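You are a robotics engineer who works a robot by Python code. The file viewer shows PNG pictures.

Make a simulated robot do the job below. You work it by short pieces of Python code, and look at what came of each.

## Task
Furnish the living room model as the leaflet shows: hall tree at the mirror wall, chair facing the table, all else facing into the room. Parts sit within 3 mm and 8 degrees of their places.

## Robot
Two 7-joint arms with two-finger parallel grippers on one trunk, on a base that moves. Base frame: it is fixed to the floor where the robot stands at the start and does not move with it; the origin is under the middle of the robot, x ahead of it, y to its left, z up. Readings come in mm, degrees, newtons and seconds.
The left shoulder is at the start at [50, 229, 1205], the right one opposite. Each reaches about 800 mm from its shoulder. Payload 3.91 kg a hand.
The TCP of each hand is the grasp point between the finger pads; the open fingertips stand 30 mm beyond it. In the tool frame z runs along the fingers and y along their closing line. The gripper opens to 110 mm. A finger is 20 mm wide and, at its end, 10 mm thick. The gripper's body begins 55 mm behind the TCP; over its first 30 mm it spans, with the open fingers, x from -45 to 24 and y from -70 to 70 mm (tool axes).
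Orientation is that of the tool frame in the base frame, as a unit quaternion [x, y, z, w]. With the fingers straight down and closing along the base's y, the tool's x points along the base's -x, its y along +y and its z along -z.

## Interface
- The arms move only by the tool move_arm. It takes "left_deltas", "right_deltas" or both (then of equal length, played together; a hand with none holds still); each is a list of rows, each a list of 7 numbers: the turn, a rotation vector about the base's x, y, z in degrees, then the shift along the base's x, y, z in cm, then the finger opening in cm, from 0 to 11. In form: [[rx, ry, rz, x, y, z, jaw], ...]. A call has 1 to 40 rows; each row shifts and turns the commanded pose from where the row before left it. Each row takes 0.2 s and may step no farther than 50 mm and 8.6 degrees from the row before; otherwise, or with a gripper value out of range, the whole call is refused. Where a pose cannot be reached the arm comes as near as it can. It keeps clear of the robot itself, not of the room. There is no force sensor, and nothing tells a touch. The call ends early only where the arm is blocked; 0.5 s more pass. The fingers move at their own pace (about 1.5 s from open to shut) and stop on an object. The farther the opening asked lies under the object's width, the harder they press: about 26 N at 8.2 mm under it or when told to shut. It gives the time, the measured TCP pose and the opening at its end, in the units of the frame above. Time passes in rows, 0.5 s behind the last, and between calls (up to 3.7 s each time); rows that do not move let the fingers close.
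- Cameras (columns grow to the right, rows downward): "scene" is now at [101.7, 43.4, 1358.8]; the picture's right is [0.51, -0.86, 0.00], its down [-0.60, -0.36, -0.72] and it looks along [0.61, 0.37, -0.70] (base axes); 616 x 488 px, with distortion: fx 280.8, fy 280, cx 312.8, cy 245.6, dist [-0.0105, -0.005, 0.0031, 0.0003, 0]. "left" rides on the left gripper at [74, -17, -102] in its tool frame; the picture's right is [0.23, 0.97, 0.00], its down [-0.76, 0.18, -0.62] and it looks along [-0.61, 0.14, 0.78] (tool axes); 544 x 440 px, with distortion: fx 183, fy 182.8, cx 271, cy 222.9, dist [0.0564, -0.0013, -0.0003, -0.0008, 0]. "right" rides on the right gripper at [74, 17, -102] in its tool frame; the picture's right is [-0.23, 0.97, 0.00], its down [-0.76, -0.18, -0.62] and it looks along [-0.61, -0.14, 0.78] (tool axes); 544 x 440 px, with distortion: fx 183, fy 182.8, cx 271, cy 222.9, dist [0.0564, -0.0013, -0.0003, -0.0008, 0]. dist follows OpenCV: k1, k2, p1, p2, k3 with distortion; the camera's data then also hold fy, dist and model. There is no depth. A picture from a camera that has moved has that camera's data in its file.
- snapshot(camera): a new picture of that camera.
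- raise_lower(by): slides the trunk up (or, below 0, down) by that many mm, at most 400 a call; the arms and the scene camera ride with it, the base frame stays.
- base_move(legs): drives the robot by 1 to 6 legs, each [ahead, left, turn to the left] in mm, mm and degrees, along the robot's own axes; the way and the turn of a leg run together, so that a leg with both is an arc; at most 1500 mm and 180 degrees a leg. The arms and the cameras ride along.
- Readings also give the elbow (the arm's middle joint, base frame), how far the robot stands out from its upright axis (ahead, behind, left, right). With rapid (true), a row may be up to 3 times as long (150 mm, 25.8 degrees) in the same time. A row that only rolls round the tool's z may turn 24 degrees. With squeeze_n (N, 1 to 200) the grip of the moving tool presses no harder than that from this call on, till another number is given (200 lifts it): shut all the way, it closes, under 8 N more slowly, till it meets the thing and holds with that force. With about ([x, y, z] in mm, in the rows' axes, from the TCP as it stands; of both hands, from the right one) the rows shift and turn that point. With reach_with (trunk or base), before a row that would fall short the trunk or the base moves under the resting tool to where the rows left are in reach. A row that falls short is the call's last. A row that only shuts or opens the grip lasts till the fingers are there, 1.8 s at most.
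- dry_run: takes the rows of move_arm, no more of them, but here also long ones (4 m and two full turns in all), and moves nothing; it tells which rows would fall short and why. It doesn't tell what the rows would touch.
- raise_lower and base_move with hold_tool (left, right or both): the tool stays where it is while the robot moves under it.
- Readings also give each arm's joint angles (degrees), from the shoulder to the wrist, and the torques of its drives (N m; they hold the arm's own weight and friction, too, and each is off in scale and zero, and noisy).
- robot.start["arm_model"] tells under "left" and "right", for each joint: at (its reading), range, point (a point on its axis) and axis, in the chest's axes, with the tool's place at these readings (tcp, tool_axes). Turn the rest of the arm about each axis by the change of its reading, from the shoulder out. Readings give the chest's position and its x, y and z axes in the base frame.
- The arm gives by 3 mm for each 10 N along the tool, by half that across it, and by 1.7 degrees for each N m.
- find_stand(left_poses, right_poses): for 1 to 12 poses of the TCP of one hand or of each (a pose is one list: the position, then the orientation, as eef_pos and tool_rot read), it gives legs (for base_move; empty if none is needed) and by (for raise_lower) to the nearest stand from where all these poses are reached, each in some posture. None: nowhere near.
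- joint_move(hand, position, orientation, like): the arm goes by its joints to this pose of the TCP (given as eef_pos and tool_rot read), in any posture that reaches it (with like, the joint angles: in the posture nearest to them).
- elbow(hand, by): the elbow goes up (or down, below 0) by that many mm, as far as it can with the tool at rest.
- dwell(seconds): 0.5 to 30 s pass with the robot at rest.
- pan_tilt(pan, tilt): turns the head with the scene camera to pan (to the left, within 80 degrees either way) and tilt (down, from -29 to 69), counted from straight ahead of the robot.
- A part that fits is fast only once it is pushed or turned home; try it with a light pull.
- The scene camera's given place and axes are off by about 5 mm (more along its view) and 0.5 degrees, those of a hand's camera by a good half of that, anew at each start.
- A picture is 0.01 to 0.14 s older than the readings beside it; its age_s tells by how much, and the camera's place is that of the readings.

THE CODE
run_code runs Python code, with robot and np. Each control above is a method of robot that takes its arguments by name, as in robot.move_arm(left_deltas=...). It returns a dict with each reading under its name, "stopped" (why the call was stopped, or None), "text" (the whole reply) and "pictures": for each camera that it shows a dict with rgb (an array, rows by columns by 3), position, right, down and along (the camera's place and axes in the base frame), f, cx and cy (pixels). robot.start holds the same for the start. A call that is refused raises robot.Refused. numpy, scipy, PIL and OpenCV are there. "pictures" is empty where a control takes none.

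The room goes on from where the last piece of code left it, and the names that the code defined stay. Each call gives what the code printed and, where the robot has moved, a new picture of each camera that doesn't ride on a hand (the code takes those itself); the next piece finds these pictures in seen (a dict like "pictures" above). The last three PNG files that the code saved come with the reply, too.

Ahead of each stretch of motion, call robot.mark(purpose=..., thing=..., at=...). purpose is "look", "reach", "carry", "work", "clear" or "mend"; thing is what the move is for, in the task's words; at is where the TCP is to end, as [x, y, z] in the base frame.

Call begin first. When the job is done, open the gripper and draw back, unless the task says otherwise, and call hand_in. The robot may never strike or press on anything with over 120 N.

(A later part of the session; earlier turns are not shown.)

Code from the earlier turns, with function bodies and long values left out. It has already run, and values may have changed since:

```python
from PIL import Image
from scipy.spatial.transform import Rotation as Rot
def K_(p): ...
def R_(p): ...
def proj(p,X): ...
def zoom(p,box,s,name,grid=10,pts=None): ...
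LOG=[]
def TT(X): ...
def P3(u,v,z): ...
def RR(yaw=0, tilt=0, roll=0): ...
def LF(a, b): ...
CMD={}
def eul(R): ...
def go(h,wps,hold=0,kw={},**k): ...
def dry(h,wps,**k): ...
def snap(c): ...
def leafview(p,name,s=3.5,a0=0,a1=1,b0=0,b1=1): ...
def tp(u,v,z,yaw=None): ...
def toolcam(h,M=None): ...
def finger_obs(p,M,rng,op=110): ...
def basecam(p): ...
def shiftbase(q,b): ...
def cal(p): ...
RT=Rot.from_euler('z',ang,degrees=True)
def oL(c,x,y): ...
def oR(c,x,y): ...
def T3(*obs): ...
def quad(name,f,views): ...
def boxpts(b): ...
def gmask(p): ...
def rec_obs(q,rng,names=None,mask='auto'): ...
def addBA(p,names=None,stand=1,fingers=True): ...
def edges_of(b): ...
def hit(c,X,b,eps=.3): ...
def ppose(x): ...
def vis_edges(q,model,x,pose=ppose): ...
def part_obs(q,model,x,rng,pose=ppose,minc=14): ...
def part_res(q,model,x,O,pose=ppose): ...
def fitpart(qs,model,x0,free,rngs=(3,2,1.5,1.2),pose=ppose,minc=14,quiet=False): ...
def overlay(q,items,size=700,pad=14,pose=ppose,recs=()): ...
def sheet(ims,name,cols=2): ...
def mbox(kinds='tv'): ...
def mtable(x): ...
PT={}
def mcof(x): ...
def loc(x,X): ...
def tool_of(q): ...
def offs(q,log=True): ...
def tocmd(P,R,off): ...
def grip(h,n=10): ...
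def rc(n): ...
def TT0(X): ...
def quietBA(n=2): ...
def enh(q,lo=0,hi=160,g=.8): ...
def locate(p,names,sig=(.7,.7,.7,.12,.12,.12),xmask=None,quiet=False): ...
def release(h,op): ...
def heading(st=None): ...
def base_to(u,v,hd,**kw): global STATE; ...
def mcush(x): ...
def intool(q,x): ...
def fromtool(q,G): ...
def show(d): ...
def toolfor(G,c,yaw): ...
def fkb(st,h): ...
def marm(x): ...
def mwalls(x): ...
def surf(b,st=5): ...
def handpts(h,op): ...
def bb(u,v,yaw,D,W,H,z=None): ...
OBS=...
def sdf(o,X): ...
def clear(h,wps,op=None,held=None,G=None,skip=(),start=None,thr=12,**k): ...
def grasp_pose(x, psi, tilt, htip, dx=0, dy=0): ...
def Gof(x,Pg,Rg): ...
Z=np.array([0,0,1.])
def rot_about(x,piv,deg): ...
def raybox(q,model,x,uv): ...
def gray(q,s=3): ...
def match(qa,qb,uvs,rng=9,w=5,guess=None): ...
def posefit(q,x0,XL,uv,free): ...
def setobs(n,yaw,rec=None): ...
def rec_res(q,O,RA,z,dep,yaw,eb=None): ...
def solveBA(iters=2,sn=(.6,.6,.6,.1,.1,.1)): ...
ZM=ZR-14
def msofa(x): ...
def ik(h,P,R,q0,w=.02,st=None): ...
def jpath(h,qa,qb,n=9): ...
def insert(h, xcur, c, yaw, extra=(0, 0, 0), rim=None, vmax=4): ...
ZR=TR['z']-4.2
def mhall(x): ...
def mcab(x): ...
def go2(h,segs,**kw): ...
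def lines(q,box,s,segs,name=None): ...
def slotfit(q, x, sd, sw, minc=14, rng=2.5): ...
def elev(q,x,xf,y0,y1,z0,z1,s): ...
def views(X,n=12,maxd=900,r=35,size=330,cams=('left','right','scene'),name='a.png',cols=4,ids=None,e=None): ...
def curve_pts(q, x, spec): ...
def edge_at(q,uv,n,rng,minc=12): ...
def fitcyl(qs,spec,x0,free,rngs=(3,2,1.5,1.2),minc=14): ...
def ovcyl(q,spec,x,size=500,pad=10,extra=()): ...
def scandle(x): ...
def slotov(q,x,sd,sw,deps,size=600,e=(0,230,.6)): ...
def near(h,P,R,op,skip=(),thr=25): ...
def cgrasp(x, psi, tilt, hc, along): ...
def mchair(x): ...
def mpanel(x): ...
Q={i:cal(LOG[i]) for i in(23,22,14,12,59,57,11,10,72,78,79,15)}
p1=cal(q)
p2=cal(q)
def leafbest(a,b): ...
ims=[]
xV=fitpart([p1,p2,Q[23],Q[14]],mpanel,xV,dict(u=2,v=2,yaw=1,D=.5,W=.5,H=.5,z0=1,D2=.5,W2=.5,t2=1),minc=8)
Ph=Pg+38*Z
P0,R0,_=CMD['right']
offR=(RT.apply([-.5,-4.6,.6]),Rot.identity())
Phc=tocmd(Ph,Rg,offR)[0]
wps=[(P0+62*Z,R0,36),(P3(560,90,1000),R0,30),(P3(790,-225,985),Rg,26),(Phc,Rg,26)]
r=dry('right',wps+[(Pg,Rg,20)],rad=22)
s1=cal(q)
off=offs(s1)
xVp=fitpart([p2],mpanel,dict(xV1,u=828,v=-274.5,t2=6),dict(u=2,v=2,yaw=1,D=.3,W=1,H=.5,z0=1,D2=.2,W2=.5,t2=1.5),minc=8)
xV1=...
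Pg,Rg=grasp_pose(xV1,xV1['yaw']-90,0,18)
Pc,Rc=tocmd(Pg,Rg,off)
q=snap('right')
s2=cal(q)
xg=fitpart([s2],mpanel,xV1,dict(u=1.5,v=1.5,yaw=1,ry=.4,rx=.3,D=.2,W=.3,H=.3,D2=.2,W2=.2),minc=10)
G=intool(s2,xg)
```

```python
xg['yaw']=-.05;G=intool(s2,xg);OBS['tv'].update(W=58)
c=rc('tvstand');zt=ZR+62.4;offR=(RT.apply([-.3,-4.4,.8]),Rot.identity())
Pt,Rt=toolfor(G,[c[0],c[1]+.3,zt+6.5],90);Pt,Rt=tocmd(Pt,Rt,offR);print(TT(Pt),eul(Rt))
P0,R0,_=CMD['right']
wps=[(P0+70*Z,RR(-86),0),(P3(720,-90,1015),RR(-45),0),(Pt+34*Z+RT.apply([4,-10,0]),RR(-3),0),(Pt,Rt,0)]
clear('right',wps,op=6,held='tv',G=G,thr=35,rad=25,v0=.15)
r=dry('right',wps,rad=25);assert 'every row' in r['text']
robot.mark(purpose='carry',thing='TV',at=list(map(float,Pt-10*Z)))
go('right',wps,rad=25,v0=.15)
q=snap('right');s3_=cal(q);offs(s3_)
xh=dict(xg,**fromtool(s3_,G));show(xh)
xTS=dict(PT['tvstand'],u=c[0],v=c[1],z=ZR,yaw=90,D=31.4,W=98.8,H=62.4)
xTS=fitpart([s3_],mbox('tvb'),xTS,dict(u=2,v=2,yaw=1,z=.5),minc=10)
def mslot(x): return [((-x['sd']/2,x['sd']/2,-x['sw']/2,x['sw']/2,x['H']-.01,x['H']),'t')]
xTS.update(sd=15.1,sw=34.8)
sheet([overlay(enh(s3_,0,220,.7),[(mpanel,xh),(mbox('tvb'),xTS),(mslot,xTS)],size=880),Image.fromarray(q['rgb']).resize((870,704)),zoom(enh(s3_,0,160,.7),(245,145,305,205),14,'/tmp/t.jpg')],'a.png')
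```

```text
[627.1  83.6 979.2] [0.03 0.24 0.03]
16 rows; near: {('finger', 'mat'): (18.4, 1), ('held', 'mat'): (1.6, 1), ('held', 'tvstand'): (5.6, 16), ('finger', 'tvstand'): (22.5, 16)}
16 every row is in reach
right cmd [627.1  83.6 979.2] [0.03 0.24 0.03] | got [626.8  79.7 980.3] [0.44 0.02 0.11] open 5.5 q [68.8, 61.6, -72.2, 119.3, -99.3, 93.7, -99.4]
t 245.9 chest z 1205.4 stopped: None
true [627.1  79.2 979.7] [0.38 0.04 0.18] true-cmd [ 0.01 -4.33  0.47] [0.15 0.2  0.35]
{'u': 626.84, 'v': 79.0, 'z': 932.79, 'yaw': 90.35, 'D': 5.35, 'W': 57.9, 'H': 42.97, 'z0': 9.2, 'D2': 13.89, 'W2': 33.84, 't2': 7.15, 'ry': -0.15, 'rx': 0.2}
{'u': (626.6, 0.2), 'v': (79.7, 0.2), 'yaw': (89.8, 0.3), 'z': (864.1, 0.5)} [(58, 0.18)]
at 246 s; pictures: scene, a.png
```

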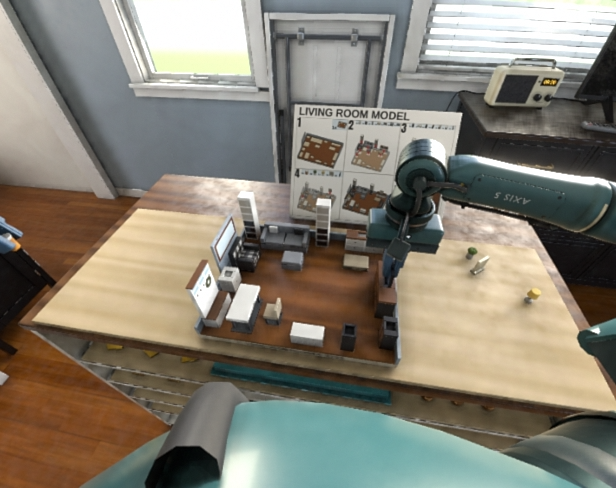

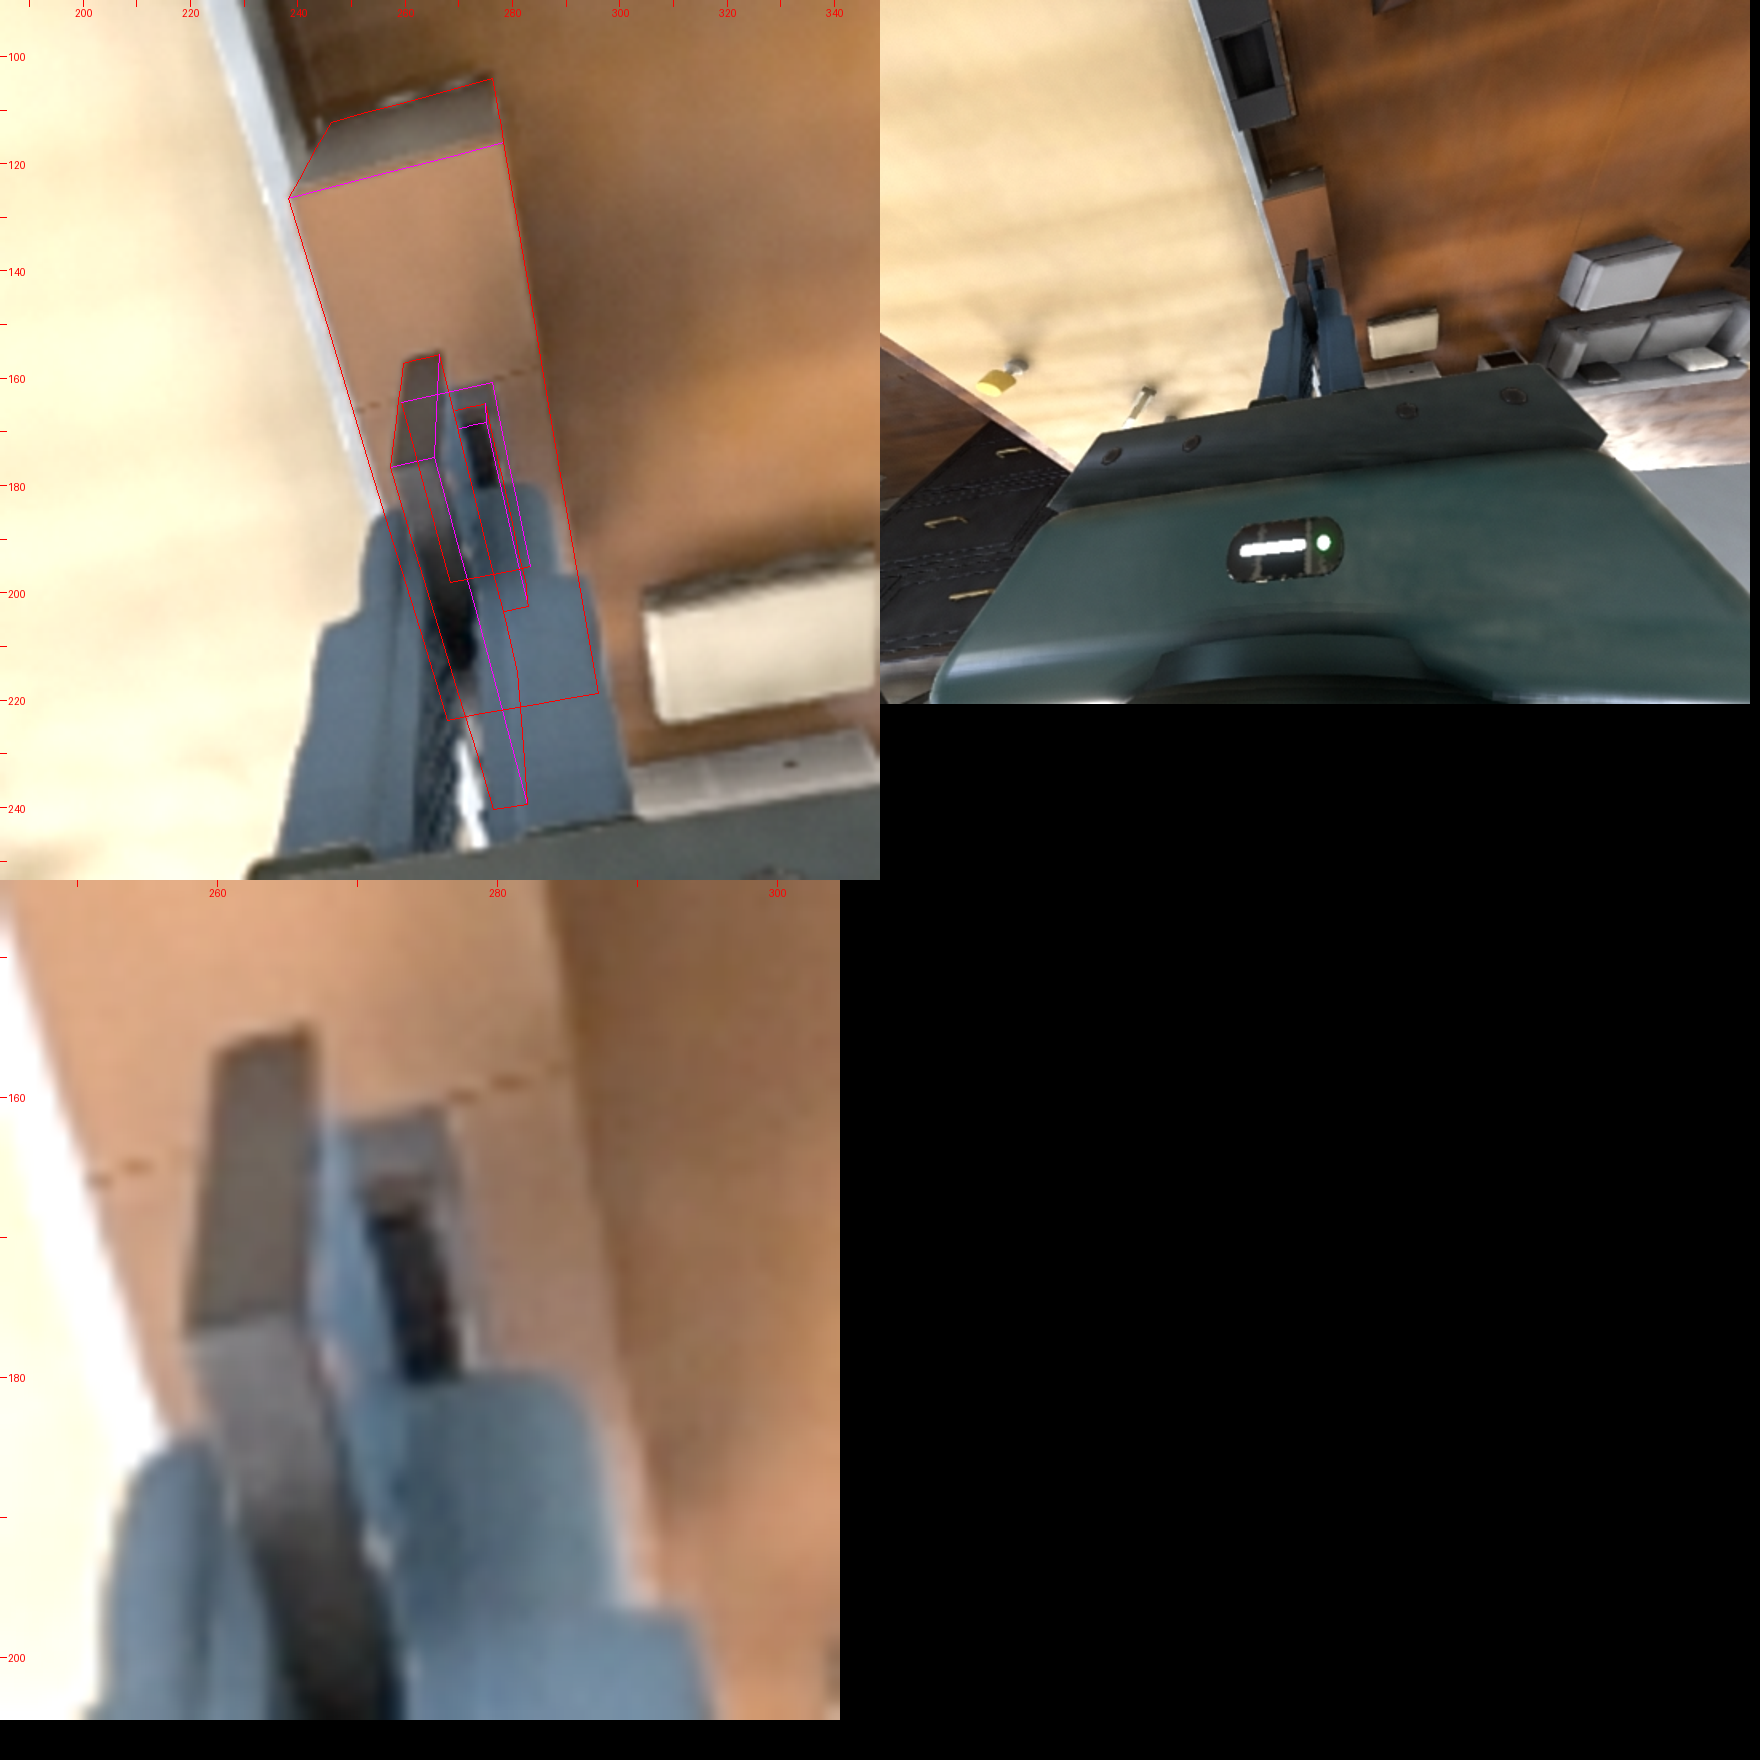

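```python
xi=dict(xh,u=626.7)
insert('right',xi,[xTS['u'],xTS['v'],xTS['z']+xTS['H']-4],xTS['yaw'],extra=(0,0,-.6),rim=7,vmax=3.5)
q=snap('right');s4=cal(q);offs(s4)
print(match(s3_,s4,[(258,176),(266,175),(260,157),(266,155)],rng=4,w=3).round(2))
xh2=dict(xg,**fromtool(s4,G));show(xh2)
xTS2=fitpart([s4],mbox('tvb'),xTS,dict(u=2,v=2,yaw=1,z=.5),minc=10)
sheet([overlay(enh(s4,0,220,.7),[(mpanel,xh2),(mslot,xTS2)],size=840),zoom(enh(s4,0,160,.7),(245,145,305,205),14,'/tmp/t.jpg')],'a.png')
```

```text
move [ -0.12   0.65 -10.89] yaw -0.53
right cmd [627.1  84.2 968.3] [-0.5   0.24  0.03] | got [627.1  79.9 969.7] [-0.24  0.13  0.1 ] open 5.5 q [67.6, 61.4, -72.9, 118.9, -100.6, 92.6, -98.9]
t 247.2 chest z 1205.4 stopped: None
true [627.6  79.7 969.1] [-0.21  0.14  0.07] true-cmd [ 0.51 -4.49  0.83] [0.04 0.11 0.29]
[[0.   0.   1.  ]
 [0.   0.   0.96]
 [0.   0.   1.  ]
 [0.   0.   0.98]]
{'u': 627.32, 'v': 79.4, 'z': 922.26, 'yaw': 89.76, 'D': 5.35, 'W': 57.9, 'H': 42.97, 'z0': 9.2, 'D2': 13.89, 'W2': 33.84, 't2': 7.15, 'ry': -0.04, 'rx': 0.11}
{'u': (626.0, 0.2), 'v': (79.2, 0.2), 'yaw': (89.2, 0.4), 'z': (864.0, 0.5)} [(60, 0.24)]
at 247 s; pictures: scene, a.png
```

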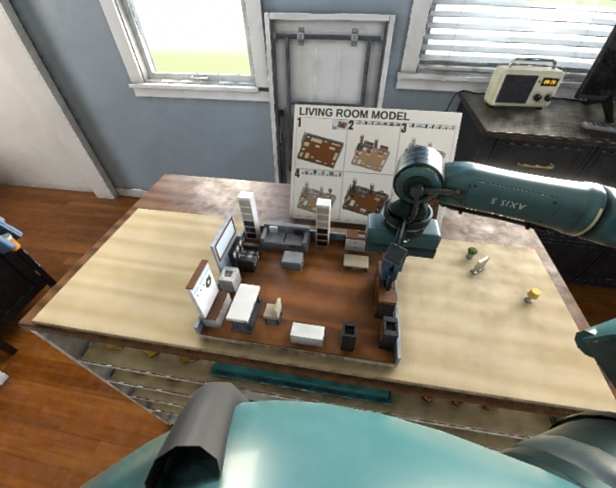

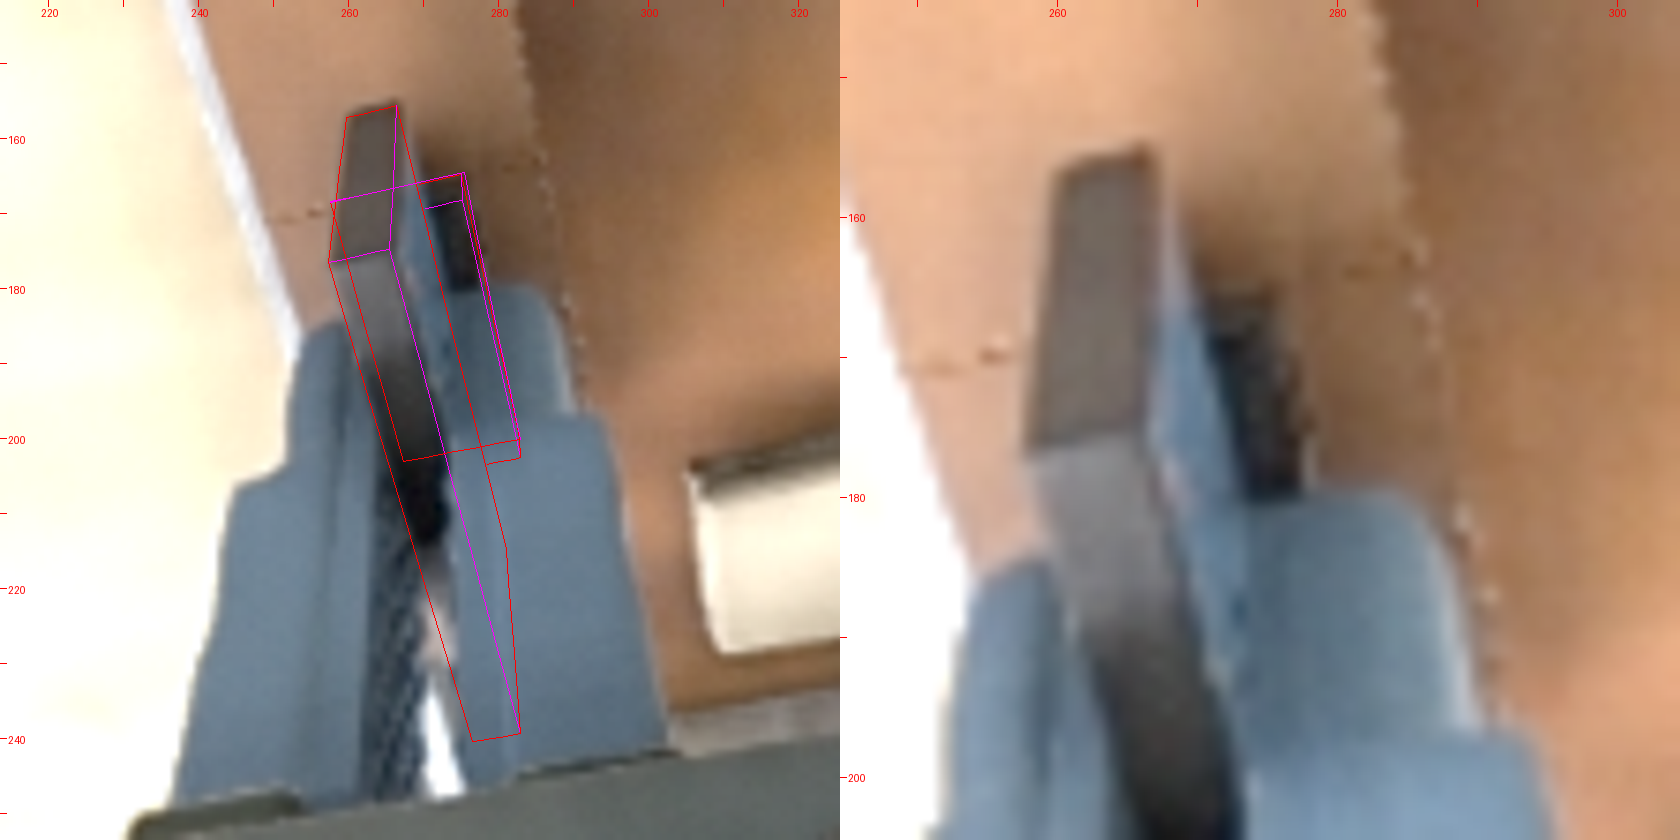

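```python
OBS['tv'].update(u=626.6,v=79.3,z=ZR+58.4,yaw=90)
views((680,-231,868),n=8,r=28,size=440,cols=4,name='a.png',e=(0,255,1.5))
views((790,-135,868),n=8,r=28,size=440,cols=4,name='b.png',e=(0,255,1.2))
```

```text
[(79, np.float64(0.62)), (78, np.float64(0.74)), (91, np.float64(0.8)), (87, np.float64(0.81)), (90, np.float64(0.96)), (86, np.float64(0.99)), (23, np.float64(1.04)), (14, np.float64(1.14)), (22, np.float64(1.21)), (12, np.float64(1.44)), (93, np.float64(1.56)), (92, np.float64(1.59)), (73, np.float64(2.08)), (25, np.float64(2.09)), (20, np.float64(2.09)), (18, np.float64(2.09)), (16, np.float64(2.09)), (34, np.float64(2.1)), (58, np.float64(2.11)), (63, np.float64(2.11)), (50, np.float64(2.11)), (48, np.float64(2.11)), (35, np.float64(2.11)), (13, np.float64(2.27)), (7, np.float64(2.27)), (3, np.float64(2.27)), (72, np.float64(2.38)), (33, np.float64(2.38)), (0, np.float64(2.45)), (5, np.float64(2.68)), (2, np.float64(3.03))]
[(87, np.float64(0.91)), (23, np.float64(0.93)), (12, np.float64(1.06)), (86, np.float64(1.09)), (22, np.float64(1.11)), (82, np.float64(1.18)), (59, np.float64(1.29)), (11, np.float64(1.33)), (57, np.float64(1.34)), (10, np.float64(1.37)), (89, np.float64(1.66)), (88, np.float64(1.71)), (33, np.float64(2.3)), (72, np.float64(2.3)), (73, np.float64(2.4)), (25, np.float64(2.4)), (20, np.float64(2.4)), (18, np.float64(2.4)), (16, np.float64(2.4)), (34, np.float64(2.41)), (58, np.float64(2.41)), (63, np.float64(2.41)), (50, np.float64(2.41)), (48, np.float64(2.41)), (35, np.float64(2.41)), (13, np.float64(2.54)), (7, np.float64(2.54)), (3, np.float64(2.54)), (0, np.float64(2.79)), (36, np.float64(2.93)), (5, np.float64(2.97))]
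at 247 s; pictures: a.png, b.png
```

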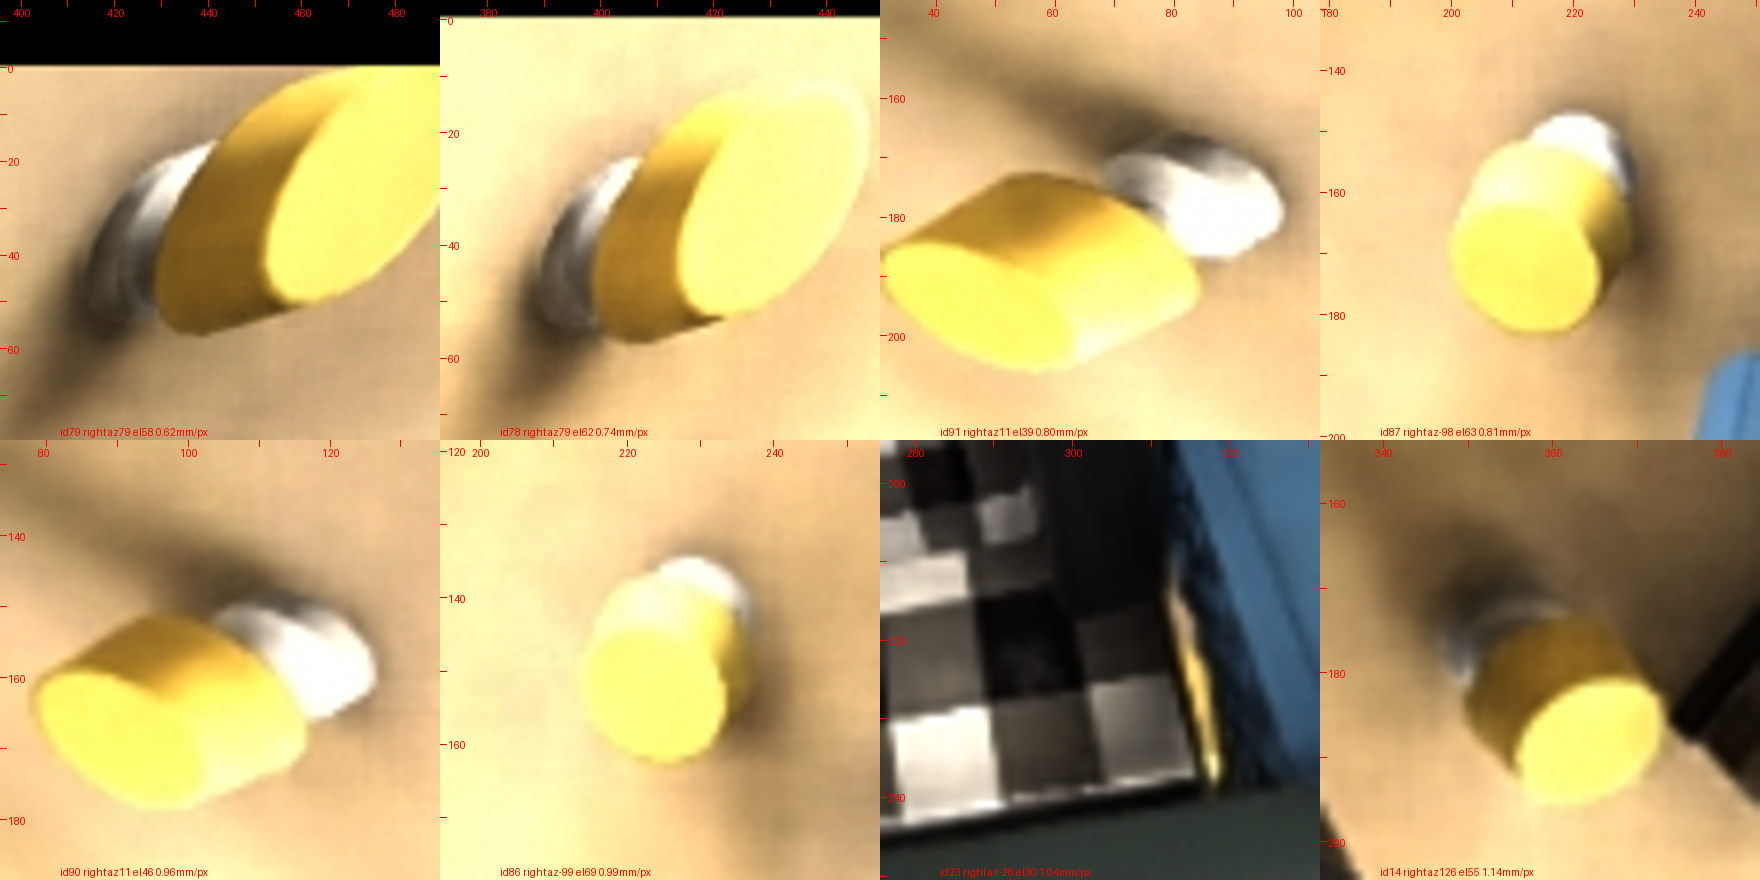

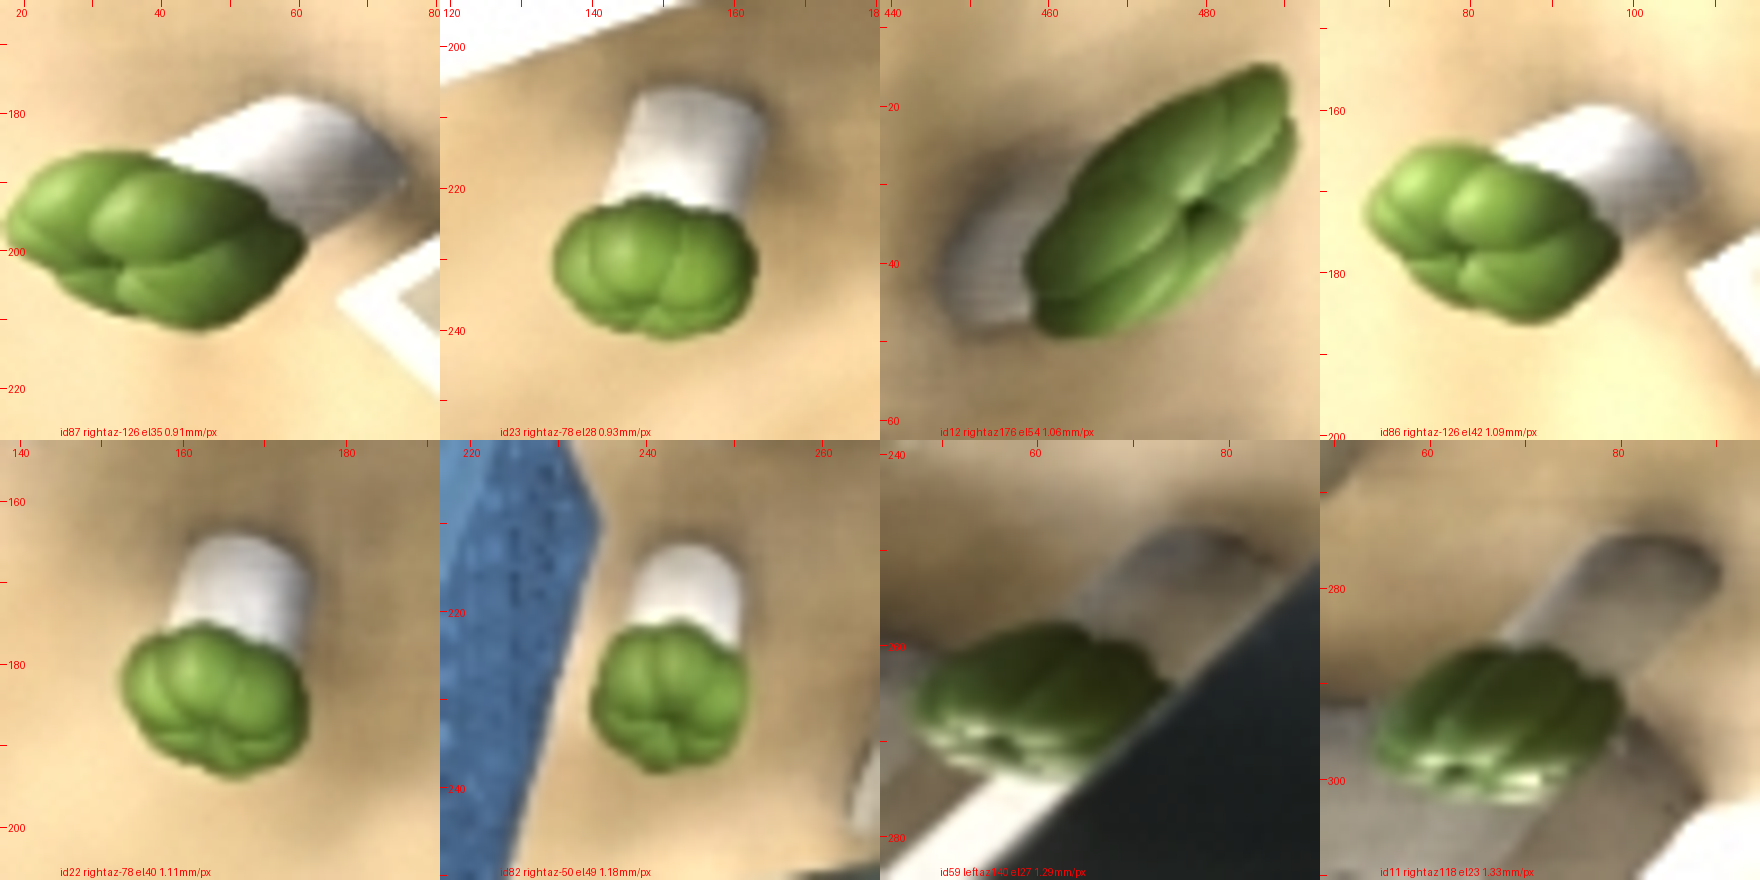

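```python
def slamp(x): return [('ring',x['R1'],x['H'],'all'),('ring',x['R2'],x['hb'],'near'),('ring',x['r'],0,'near'),('side',x['R2'],x['hb']+1,x['R1'],x['H']-1)]
ql=[cal(LOG[i]) for i in(91,87,90,86,78,14)]
T3((ql[0],(47,195)),(ql[1],(212,173)),(ql[4],(430,32)),(ql[5],(364,188)))
xL=fitcyl(ql,slamp,dict(u=679,v=-231.5,z=ZM,yaw=0,R1=8.5,R2=10.5,H=35,hb=20,r=7.5),dict(u=3,v=3,R1=1,R2=1,H=2,hb=2,r=1),rngs=(5,4,3,2,1.5,1.2),minc=10)
sheet([ovcyl(enh(q,0,255,1.3),slamp,xL,440) for q in ql],'a.png',3)
def splant(x): return [('ring',x['r'],0,'near'),('side',x['r'],1,x['r'],10)]
qp=[cal(LOG[i]) for i in(87,23,86,22,82,11)]
X=T3((qp[0],(33,202)),(qp[4],(243,231.5)),(qp[5],(63,299)),(qp[2],(79,177.5)))
xN=fitcyl(qp,splant,dict(u=X[0],v=X[1],z=ZM,yaw=0,r=7.5,H=34),dict(u=3,v=3,r=1),rngs=(4,3,2,1.5,1.2),minc=10)
def splant2(x): return splant(x)+[('ring',x['R'],x['hc'],'all')]
xN.update(R=11,hc=26)
sheet([ovcyl(q,splant2,xN,440) for q in qp],'b.png',3)
```

```text
[ 679.  -232.5  884.6] 0.8
{'u': (678.9, 0.1), 'v': (-232.6, 0.0), 'R1': (8.4, 0.0), 'R2': (9.8, 0.1), 'H': (34.9, 0.1), 'hb': (19.5, 0.3), 'r': (7.2, 0.1)} [(75, 0.46), (59, 0.32), (59, 0.59), (64, 0.34), (67, 0.27), (71, 0.28)]
   [ 790.9 -137.3  879.7] 0.7
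{'u': (791.0, 0.1), 'v': (-136.0, 0.2), 'r': (6.7, 0.1)} [(20, 0.27), (20, 0.59), (19, 0.28), (22, 0.47), (28, 0.34), (31, 0.31)]
at 247 s; pictures: a.png, b.png
```

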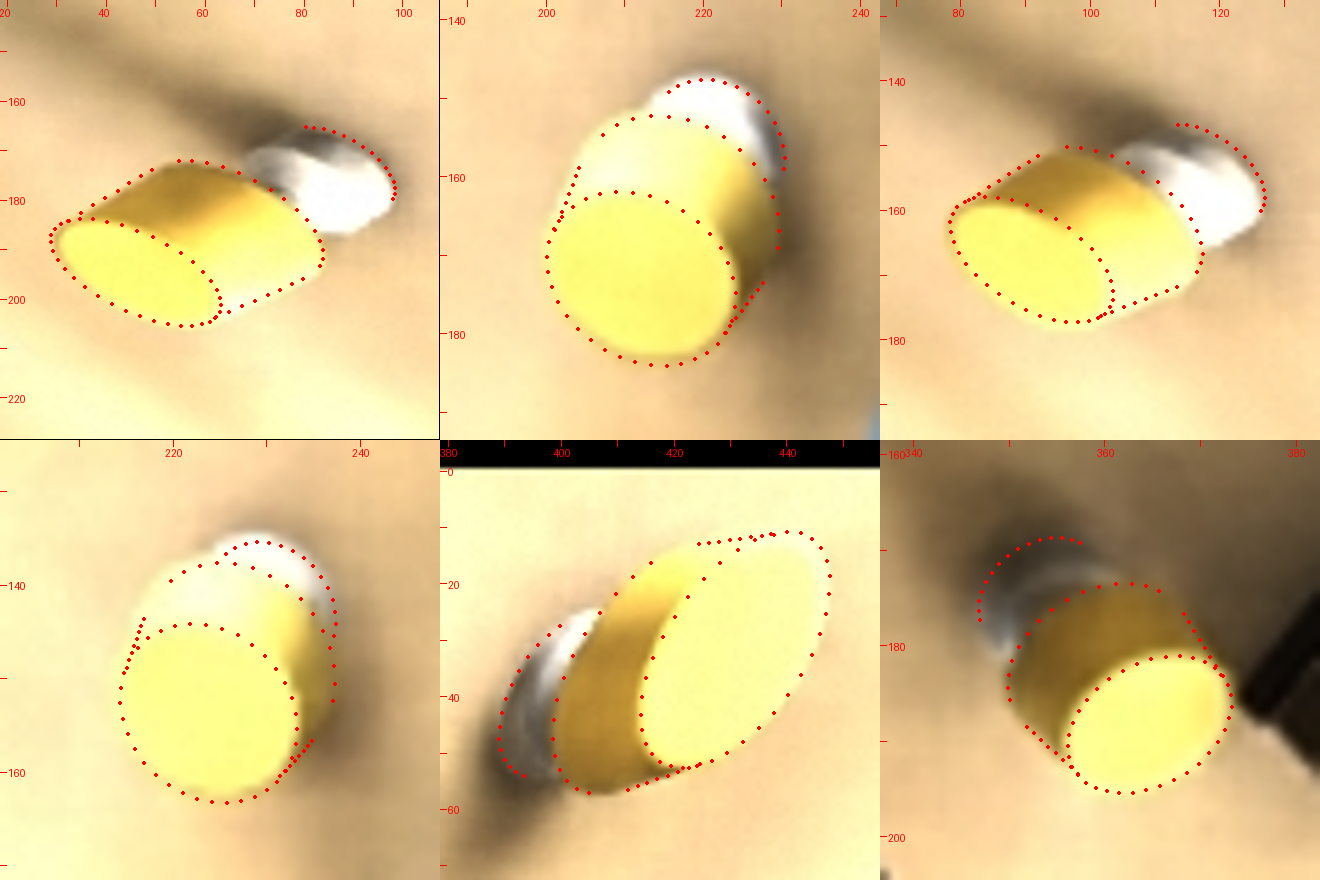

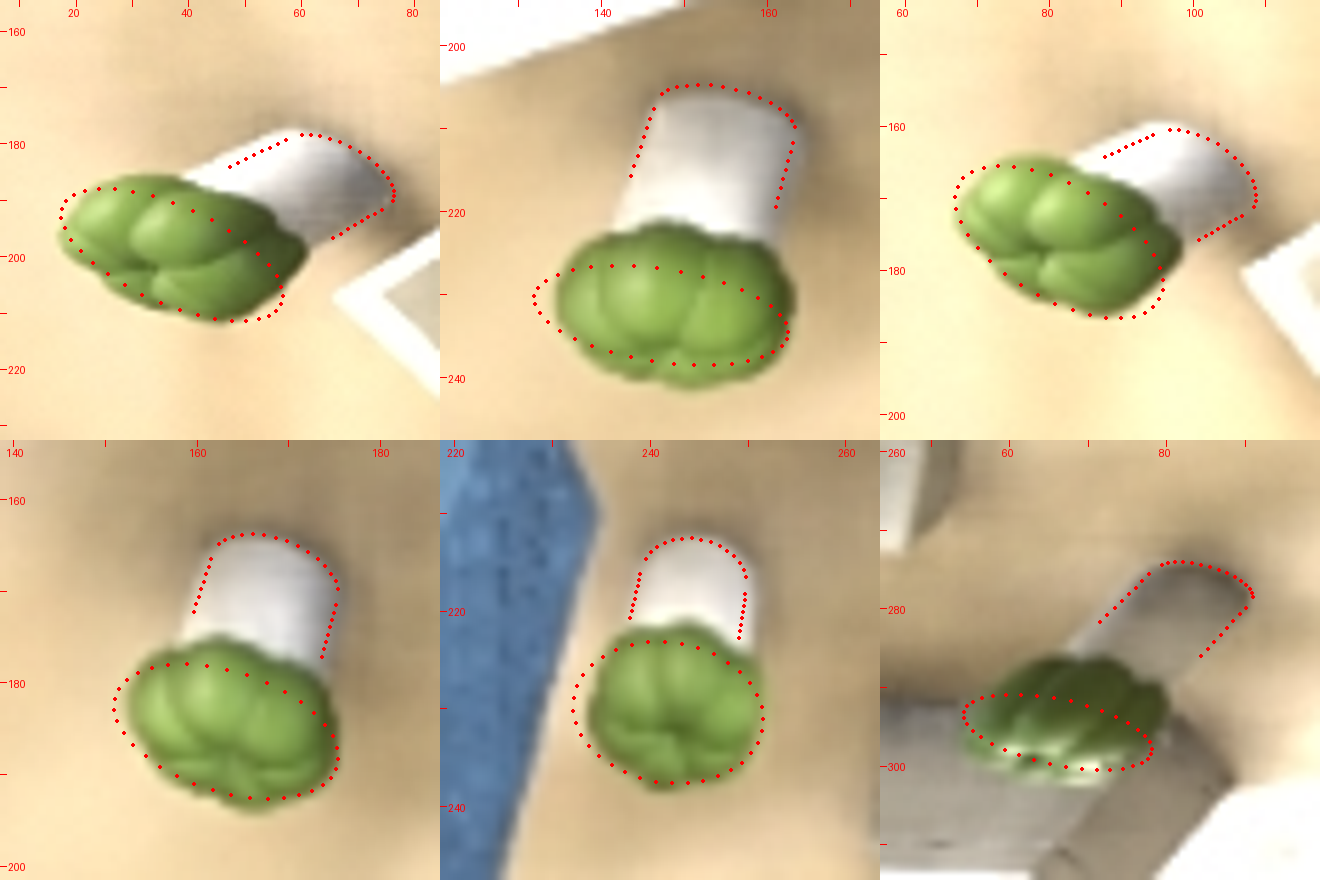

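```python
PT['lamp']=xL;PT['plant']=xN
OBS['lamp'].update(u=xL['u'],v=xL['v'],D=19.6,W=19.6,H=35);OBS['plant'].update(u=xN['u'],v=xN['v']-.7,D=21,W=21,H=32)
cs=rc('side');xp=dict(xL,u=cs[0],v=cs[1],z=ZR+41.1-4)
for tl in(0,-6,-12):
    Pp,Rp=cgrasp(xp,-90,tl,23,11);print(tl,TT(Pp),near('right',Pp,Rp,28,thr=30),near('right',Pp,Rp,19,thr=14))
tl=-6
Pg,Rg=cgrasp(xL,-45,tl,23,11);Ph=Pg+36*Z
P0,R0,_=CMD['right'];offR=(RT.apply([-.2,-4.6,.6]),Rot.identity());Phc=tocmd(Ph,Rg,offR)[0]
wps=[(P0+50*Z,R0,18),(P3(650,-60,1010),RR(-20,-3),36),(Phc+22*Z+RT.apply([-2,12,0]),Rg,36),(Phc,Rg,36)]
clear('right',wps,start=[P0,R0,18],thr=30,rad=20,v0=.3)
Pp,Rp=cgrasp(xp,-90,tl,23,11)
r=dry('right',wps+[(Pg,Rg,20),(Pg+120*Z,Rg,20),(Pp+40*Z+RT.apply([0,-60,0]),Rp,20),(Pp,Rp,20)],rad=20)
```

```text
0 [610.6 400.1 943.3] {('finger', 'wallL'): 25.5, ('finger', 'mirror'): 5.7, ('finger', 'arm'): 15.6, ('finger', 'side'): 7.0, ('finger', 'table'): 27.5, ('finger', 'hall'): 7.8, ('finger', 'hallseat'): 23.6, ('body', 'mirror'): 24.4, ('body', 'hall'): 9.1} {('finger', 'mirror'): 5.7, ('finger', 'side'): 7.0, ('finger', 'hall'): 12.3, ('body', 'hall'): 9.1}
-6 [610.6 398.1 943.2] {('finger', 'wallL'): 26.2, ('finger', 'mirror'): 5.6, ('finger', 'arm'): 15.6, ('finger', 'side'): 6.0, ('finger', 'table'): 28.3, ('finger', 'hall'): 7.8, ('finger', 'hallseat'): 22.8, ('body', 'mirror'): 26.5, ('body', 'hall'): 9.8} {('finger', 'mirror'): 5.6, ('finger', 'side'): 6.0, ('finger', 'hall'): 12.3, ('body', 'hall'): 9.8}
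-12 [610.6 396.1 942.9] {('finger', 'wallL'): 27.2, ('finger', 'mirror'): 4.6, ('finger', 'arm'): 15.6, ('finger', 'side'): 5.2, ('finger', 'table'): 28.7, ('finger', 'hall'): 8.0, ('finger', 'hallseat'): 22.1, ('body', 'mirror'): 29.1, ('body', 'hall'): 11.2} {('finger', 'mirror'): 4.6, ('finger', 'side'): 5.2, ('finger', 'hall'): 12.4, ('body', 'hall'): 11.2}
12 rows; near: {('finger', 'tv'): (-3.0, 1), ('finger', 'tvstand'): (15.6, 1), ('finger', 'lamp'): (12.3, 12)}
30 every row is in reach
at 247 s; pictures: scene
```

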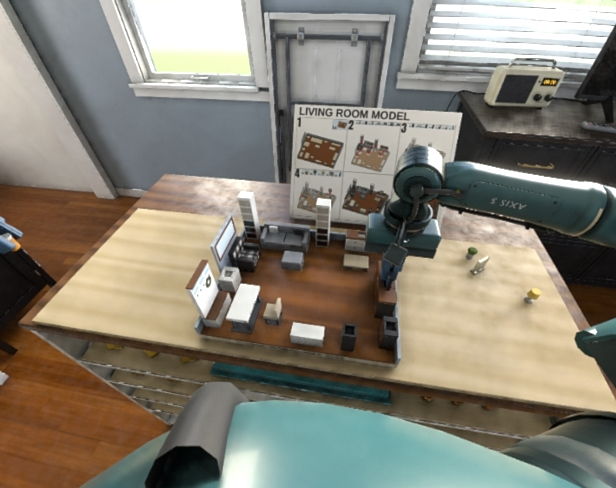

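```python
for psi in(-100,-110,-120,-135):
  for tl in(-5,-15):
    Pp,Rp=cgrasp(xp,psi,tl,22,8.5);print(psi,tl,near('right',Pp,Rp,27,thr=22))
```

```text
-100 -5 {('finger', 'mirror'): 8.5, ('finger', 'arm'): 14.6, ('finger', 'side'): 7.7, ('finger', 'hall'): 8.4, ('body', 'hall'): 10.3}
-100 -15 {('finger', 'mirror'): 7.4, ('finger', 'arm'): 14.4, ('finger', 'side'): 6.2, ('finger', 'hall'): 8.3, ('body', 'hall'): 10.8}
-110 -5 {('finger', 'mirror'): 11.3, ('finger', 'arm'): 13.9, ('finger', 'side'): 7.7, ('finger', 'hall'): 7.1, ('body', 'hall'): 9.4}
-110 -15 {('finger', 'mirror'): 10.2, ('finger', 'arm'): 13.5, ('finger', 'side'): 6.2, ('finger', 'hall'): 7.0, ('body', 'hall'): 7.9}
-120 -5 {('finger', 'mirror'): 14.2, ('finger', 'arm'): 13.9, ('finger', 'side'): 7.7, ('finger', 'hall'): 4.7, ('body', 'hall'): 8.2}
-120 -15 {('finger', 'mirror'): 13.2, ('finger', 'arm'): 13.3, ('finger', 'side'): 6.2, ('finger', 'hall'): 4.7, ('body', 'hall'): 5.1}
-135 -5 {('finger', 'mirror'): 15.4, ('finger', 'arm'): 15.4, ('finger', 'side'): 7.7, ('finger', 'hall'): 2.9, ('body', 'hall'): 6.4}
-135 -15 {('finger', 'mirror'): 14.6, ('finger', 'arm'): 14.6, ('finger', 'side'): 6.2, ('finger', 'hall'): -0.1, ('body', 'hall'): -0.9}
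at 247 s; pictures: none, as the robot has not moved
```

```python
tl=-5
Pg,Rg=cgrasp(xL,-45,tl,22,8.5);Ph=Pg+35*Z;Phc=tocmd(Ph,Rg,offR)[0]
wps=[(P0+52*Z,R0,18),(P3(650,-60,1010),RR(-20,-3),36),(Phc+22*Z+RT.apply([-2,12,0]),Rg,36),(Phc,Rg,36)]
robot.mark(purpose='clear',thing='TV',at=list(map(float,P0+52*Z)))
release('right',18)
robot.mark(purpose='reach',thing='lamp',at=list(map(float,Pg)))
go('right',wps,rad=20,v0=.3)
q=snap('right');t1=cal(q);off=offs(t1)
xL1=fitcyl([t1],slamp,xL,dict(u=2,v=2,R1=.3,R2=.3,H=.3,r=.3),minc=10)
s=snap('scene')
sheet([ovcyl(enh(t1,0,255,1.3),slamp,xL1,700),Image.fromarray(q['rgb']).resize((870,704)),zoom(enh(s,0,220,.8),(330,230,420,360),6,'/tmp/t.jpg')],'a.png')
```

```text
right cmd [627.1  84.2 968.3] [-0.5   0.24  0.03] | got [627.2  79.8 969.6] [-0.24  0.13  0.1 ] open 18.6 q [67.6, 61.4, -72.9, 118.9, -100.6, 92.5, -98.9]
t 247.8 chest z 1205.4 stopped: None
right cmd [ 680.5 -229.3  928. ] [-45.  -5.  -0.] | got [ 679.9 -234.1  930. ] [-44.74  -5.2    0.41] open 35.5 q [59.5, 98.0, -79.5, 94.2, -82.1, 72.0, -115.6]
t 250.6 chest z 1204.9 stopped: None
true [ 680.1 -233.4  930.3] [-44.77  -5.2    0.34] true-cmd [-0.32 -4.1   2.28] [ 0.38 -0.1   0.2 ]
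{'u': (677.7, 0.1), 'v': (-232.1, 0.2), 'R1': (8.4, 0.1), 'R2': (9.9, 0.2), 'H': (34.9, 0.3), 'r': (7.3, 0.3)} [(68, 0.13)]
at 251 s; pictures: scene, a.png
```

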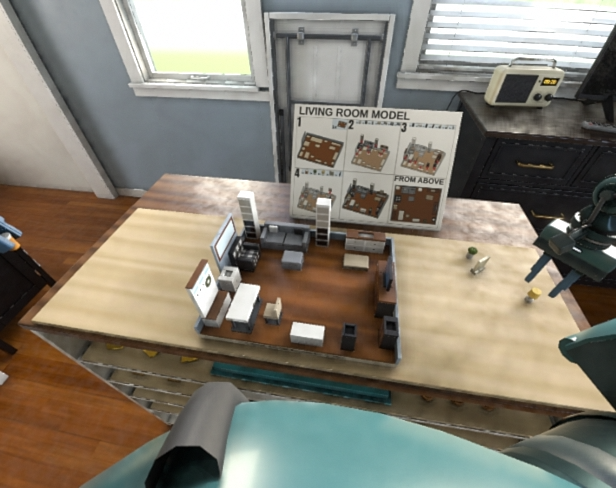

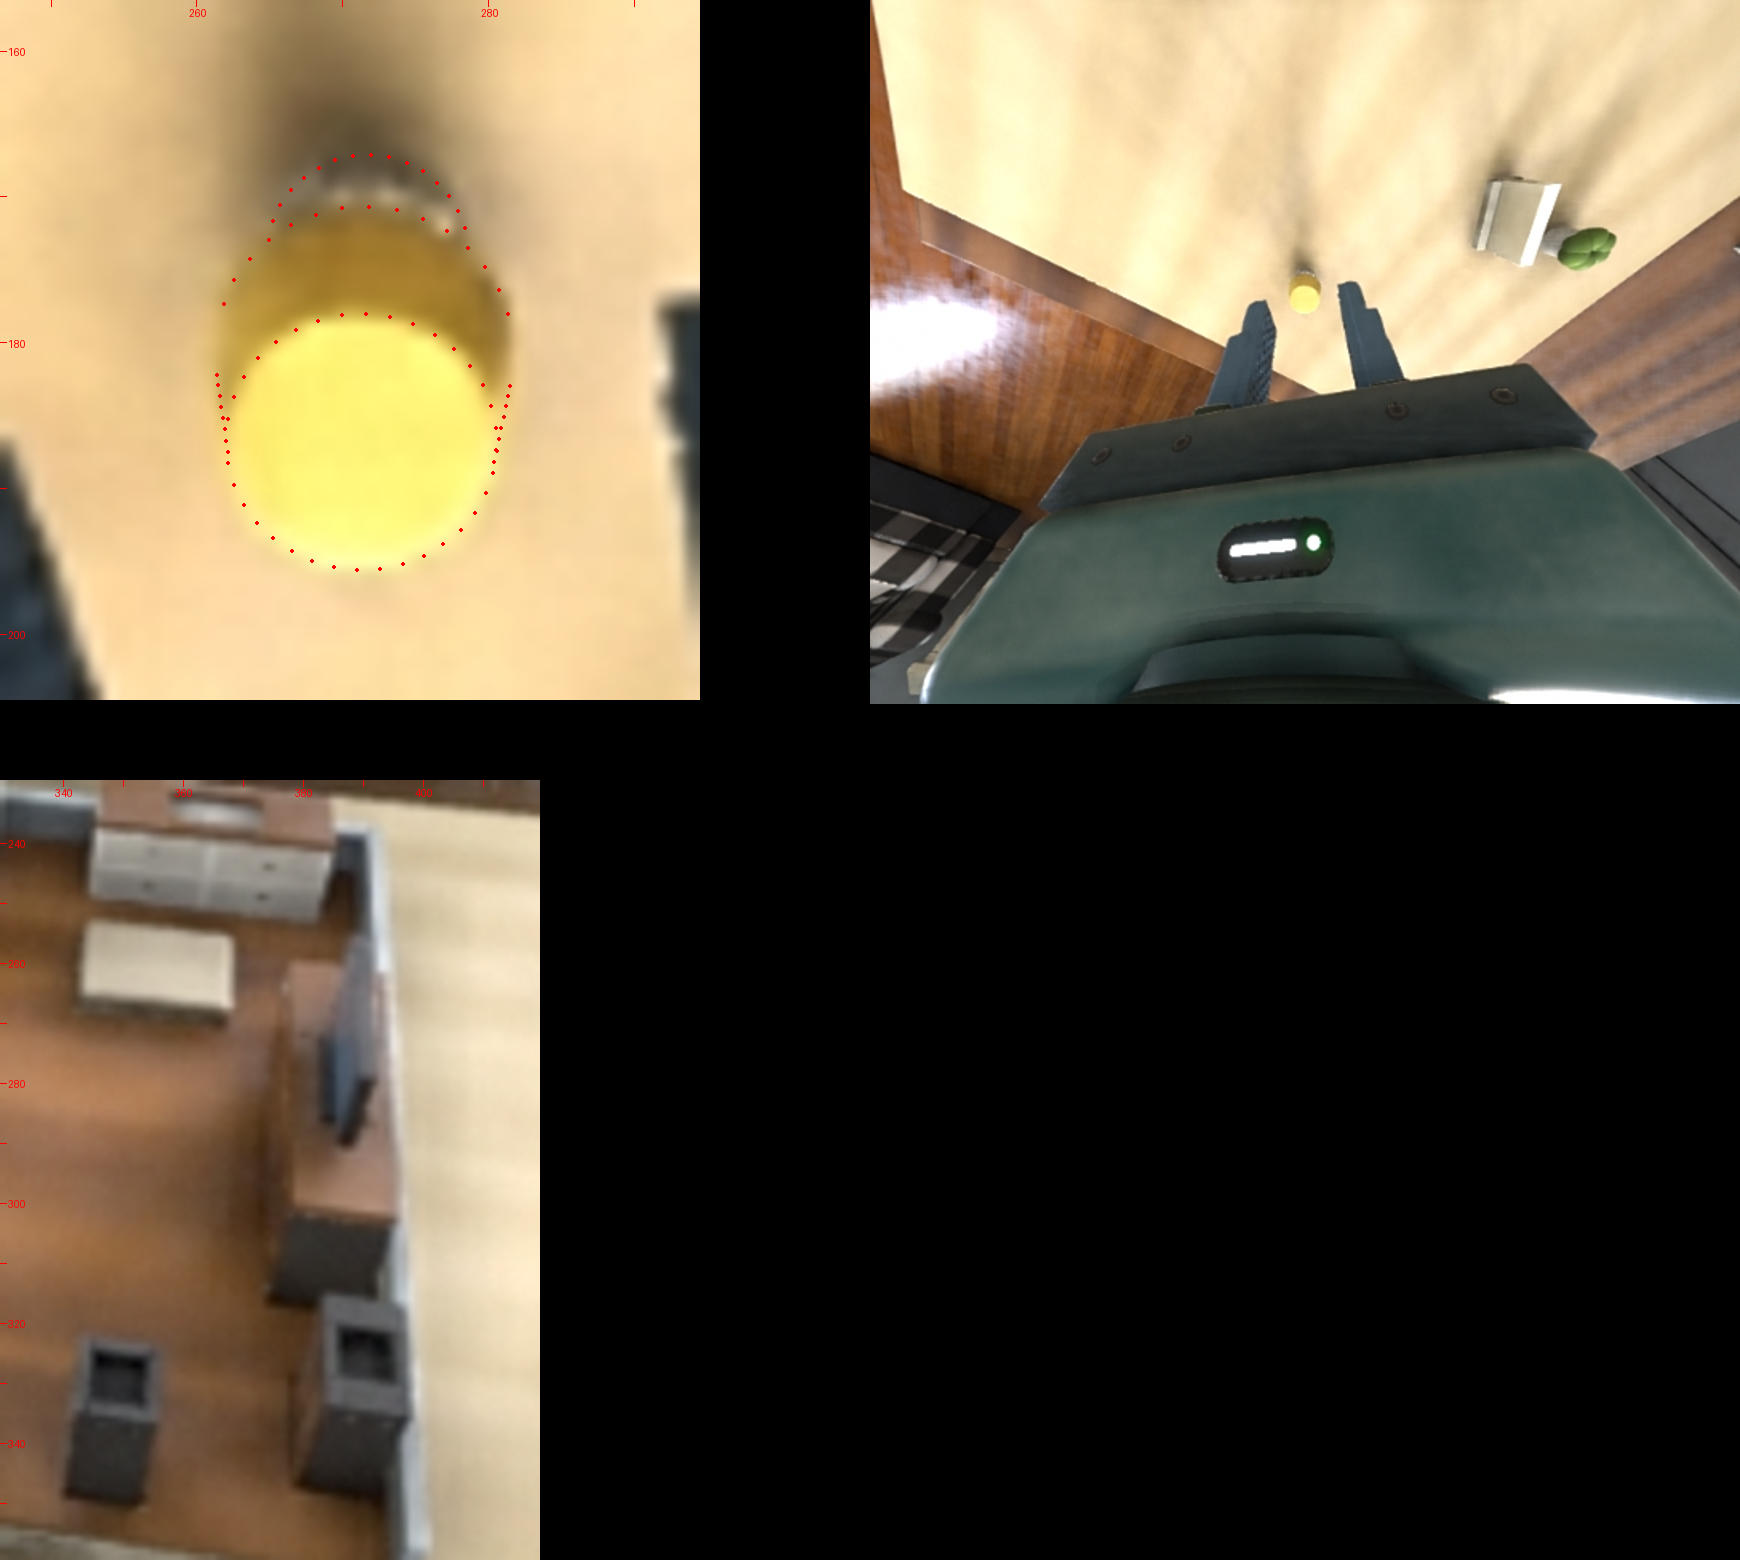

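```python
Pg,Rg=cgrasp(xL1,-45,tl,22,8.5)
Pc,Rc=tocmd(Pg,Rg,(off[0]-np.array([0,0,.6]),off[1]))
robot.mark(purpose='reach',thing='lamp',at=list(map(float,Pg)))
go('right',[(Pc,Rc,30)],vmax=18)
grip('right',14)
q=snap('right');t2=cal(q);off2=offs(t2)
xg=fitcyl([t2],slamp,xL1,dict(u=1.5,v=1.5,R1=.2,R2=.2,H=.2,r=.2,ry=1,rx=1),minc=10)
G=intool(t2,dict(xg,yaw=0));print(G[0].round(2),intool(t2,xL1)[0].round(2))
sheet([ovcyl(enh(t2,0,255,1.),slamp,xg,700,pad=14),Image.fromarray(q['rgb']).resize((870,704))],'a.png')
```

```text
right cmd [ 679.4 -229.3  892. ] [-45.23  -4.8   -0.34] | got [ 679.2 -234.   892.2] [-44.88  -4.72  -0.07] open 30.2 q [56.4, 95.7, -82.5, 92.6, -83.0, 66.0, -115.4]
t 251.8 chest z 1204.9 stopped: None
right cmd [ 679.4 -229.3  892. ] [-45.23  -4.8   -0.34] | got [ 679.2 -233.7  892.3] [-45.24  -4.73  -0.08] open 18.7 q [56.3, 95.8, -82.5, 92.6, -83.0, 65.9, -115.0]
t 252.9 chest z 1204.9 stopped: None
true [ 679.  -234.   892.6] [-45.23  -4.73  -0.1 ] true-cmd [-0.39 -4.68  0.63] [ 0.12 -0.21 -0.02]
{'u': (677.8, 0.3), 'v': (-232.9, 0.4), 'R1': (8.4, 0.2), 'R2': (9.9, 0.2), 'H': (34.9, 0.2), 'r': (7.3, 0.2), 'ry': (0.0, 0.7), 'rx': (0.1, 0.6)} [(29, 0.11)]
[-1.960e+00 -1.000e-02  4.235e+01] [-1.27  0.53 42.4 ]
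at 253 s; pictures: scene, a.png
```

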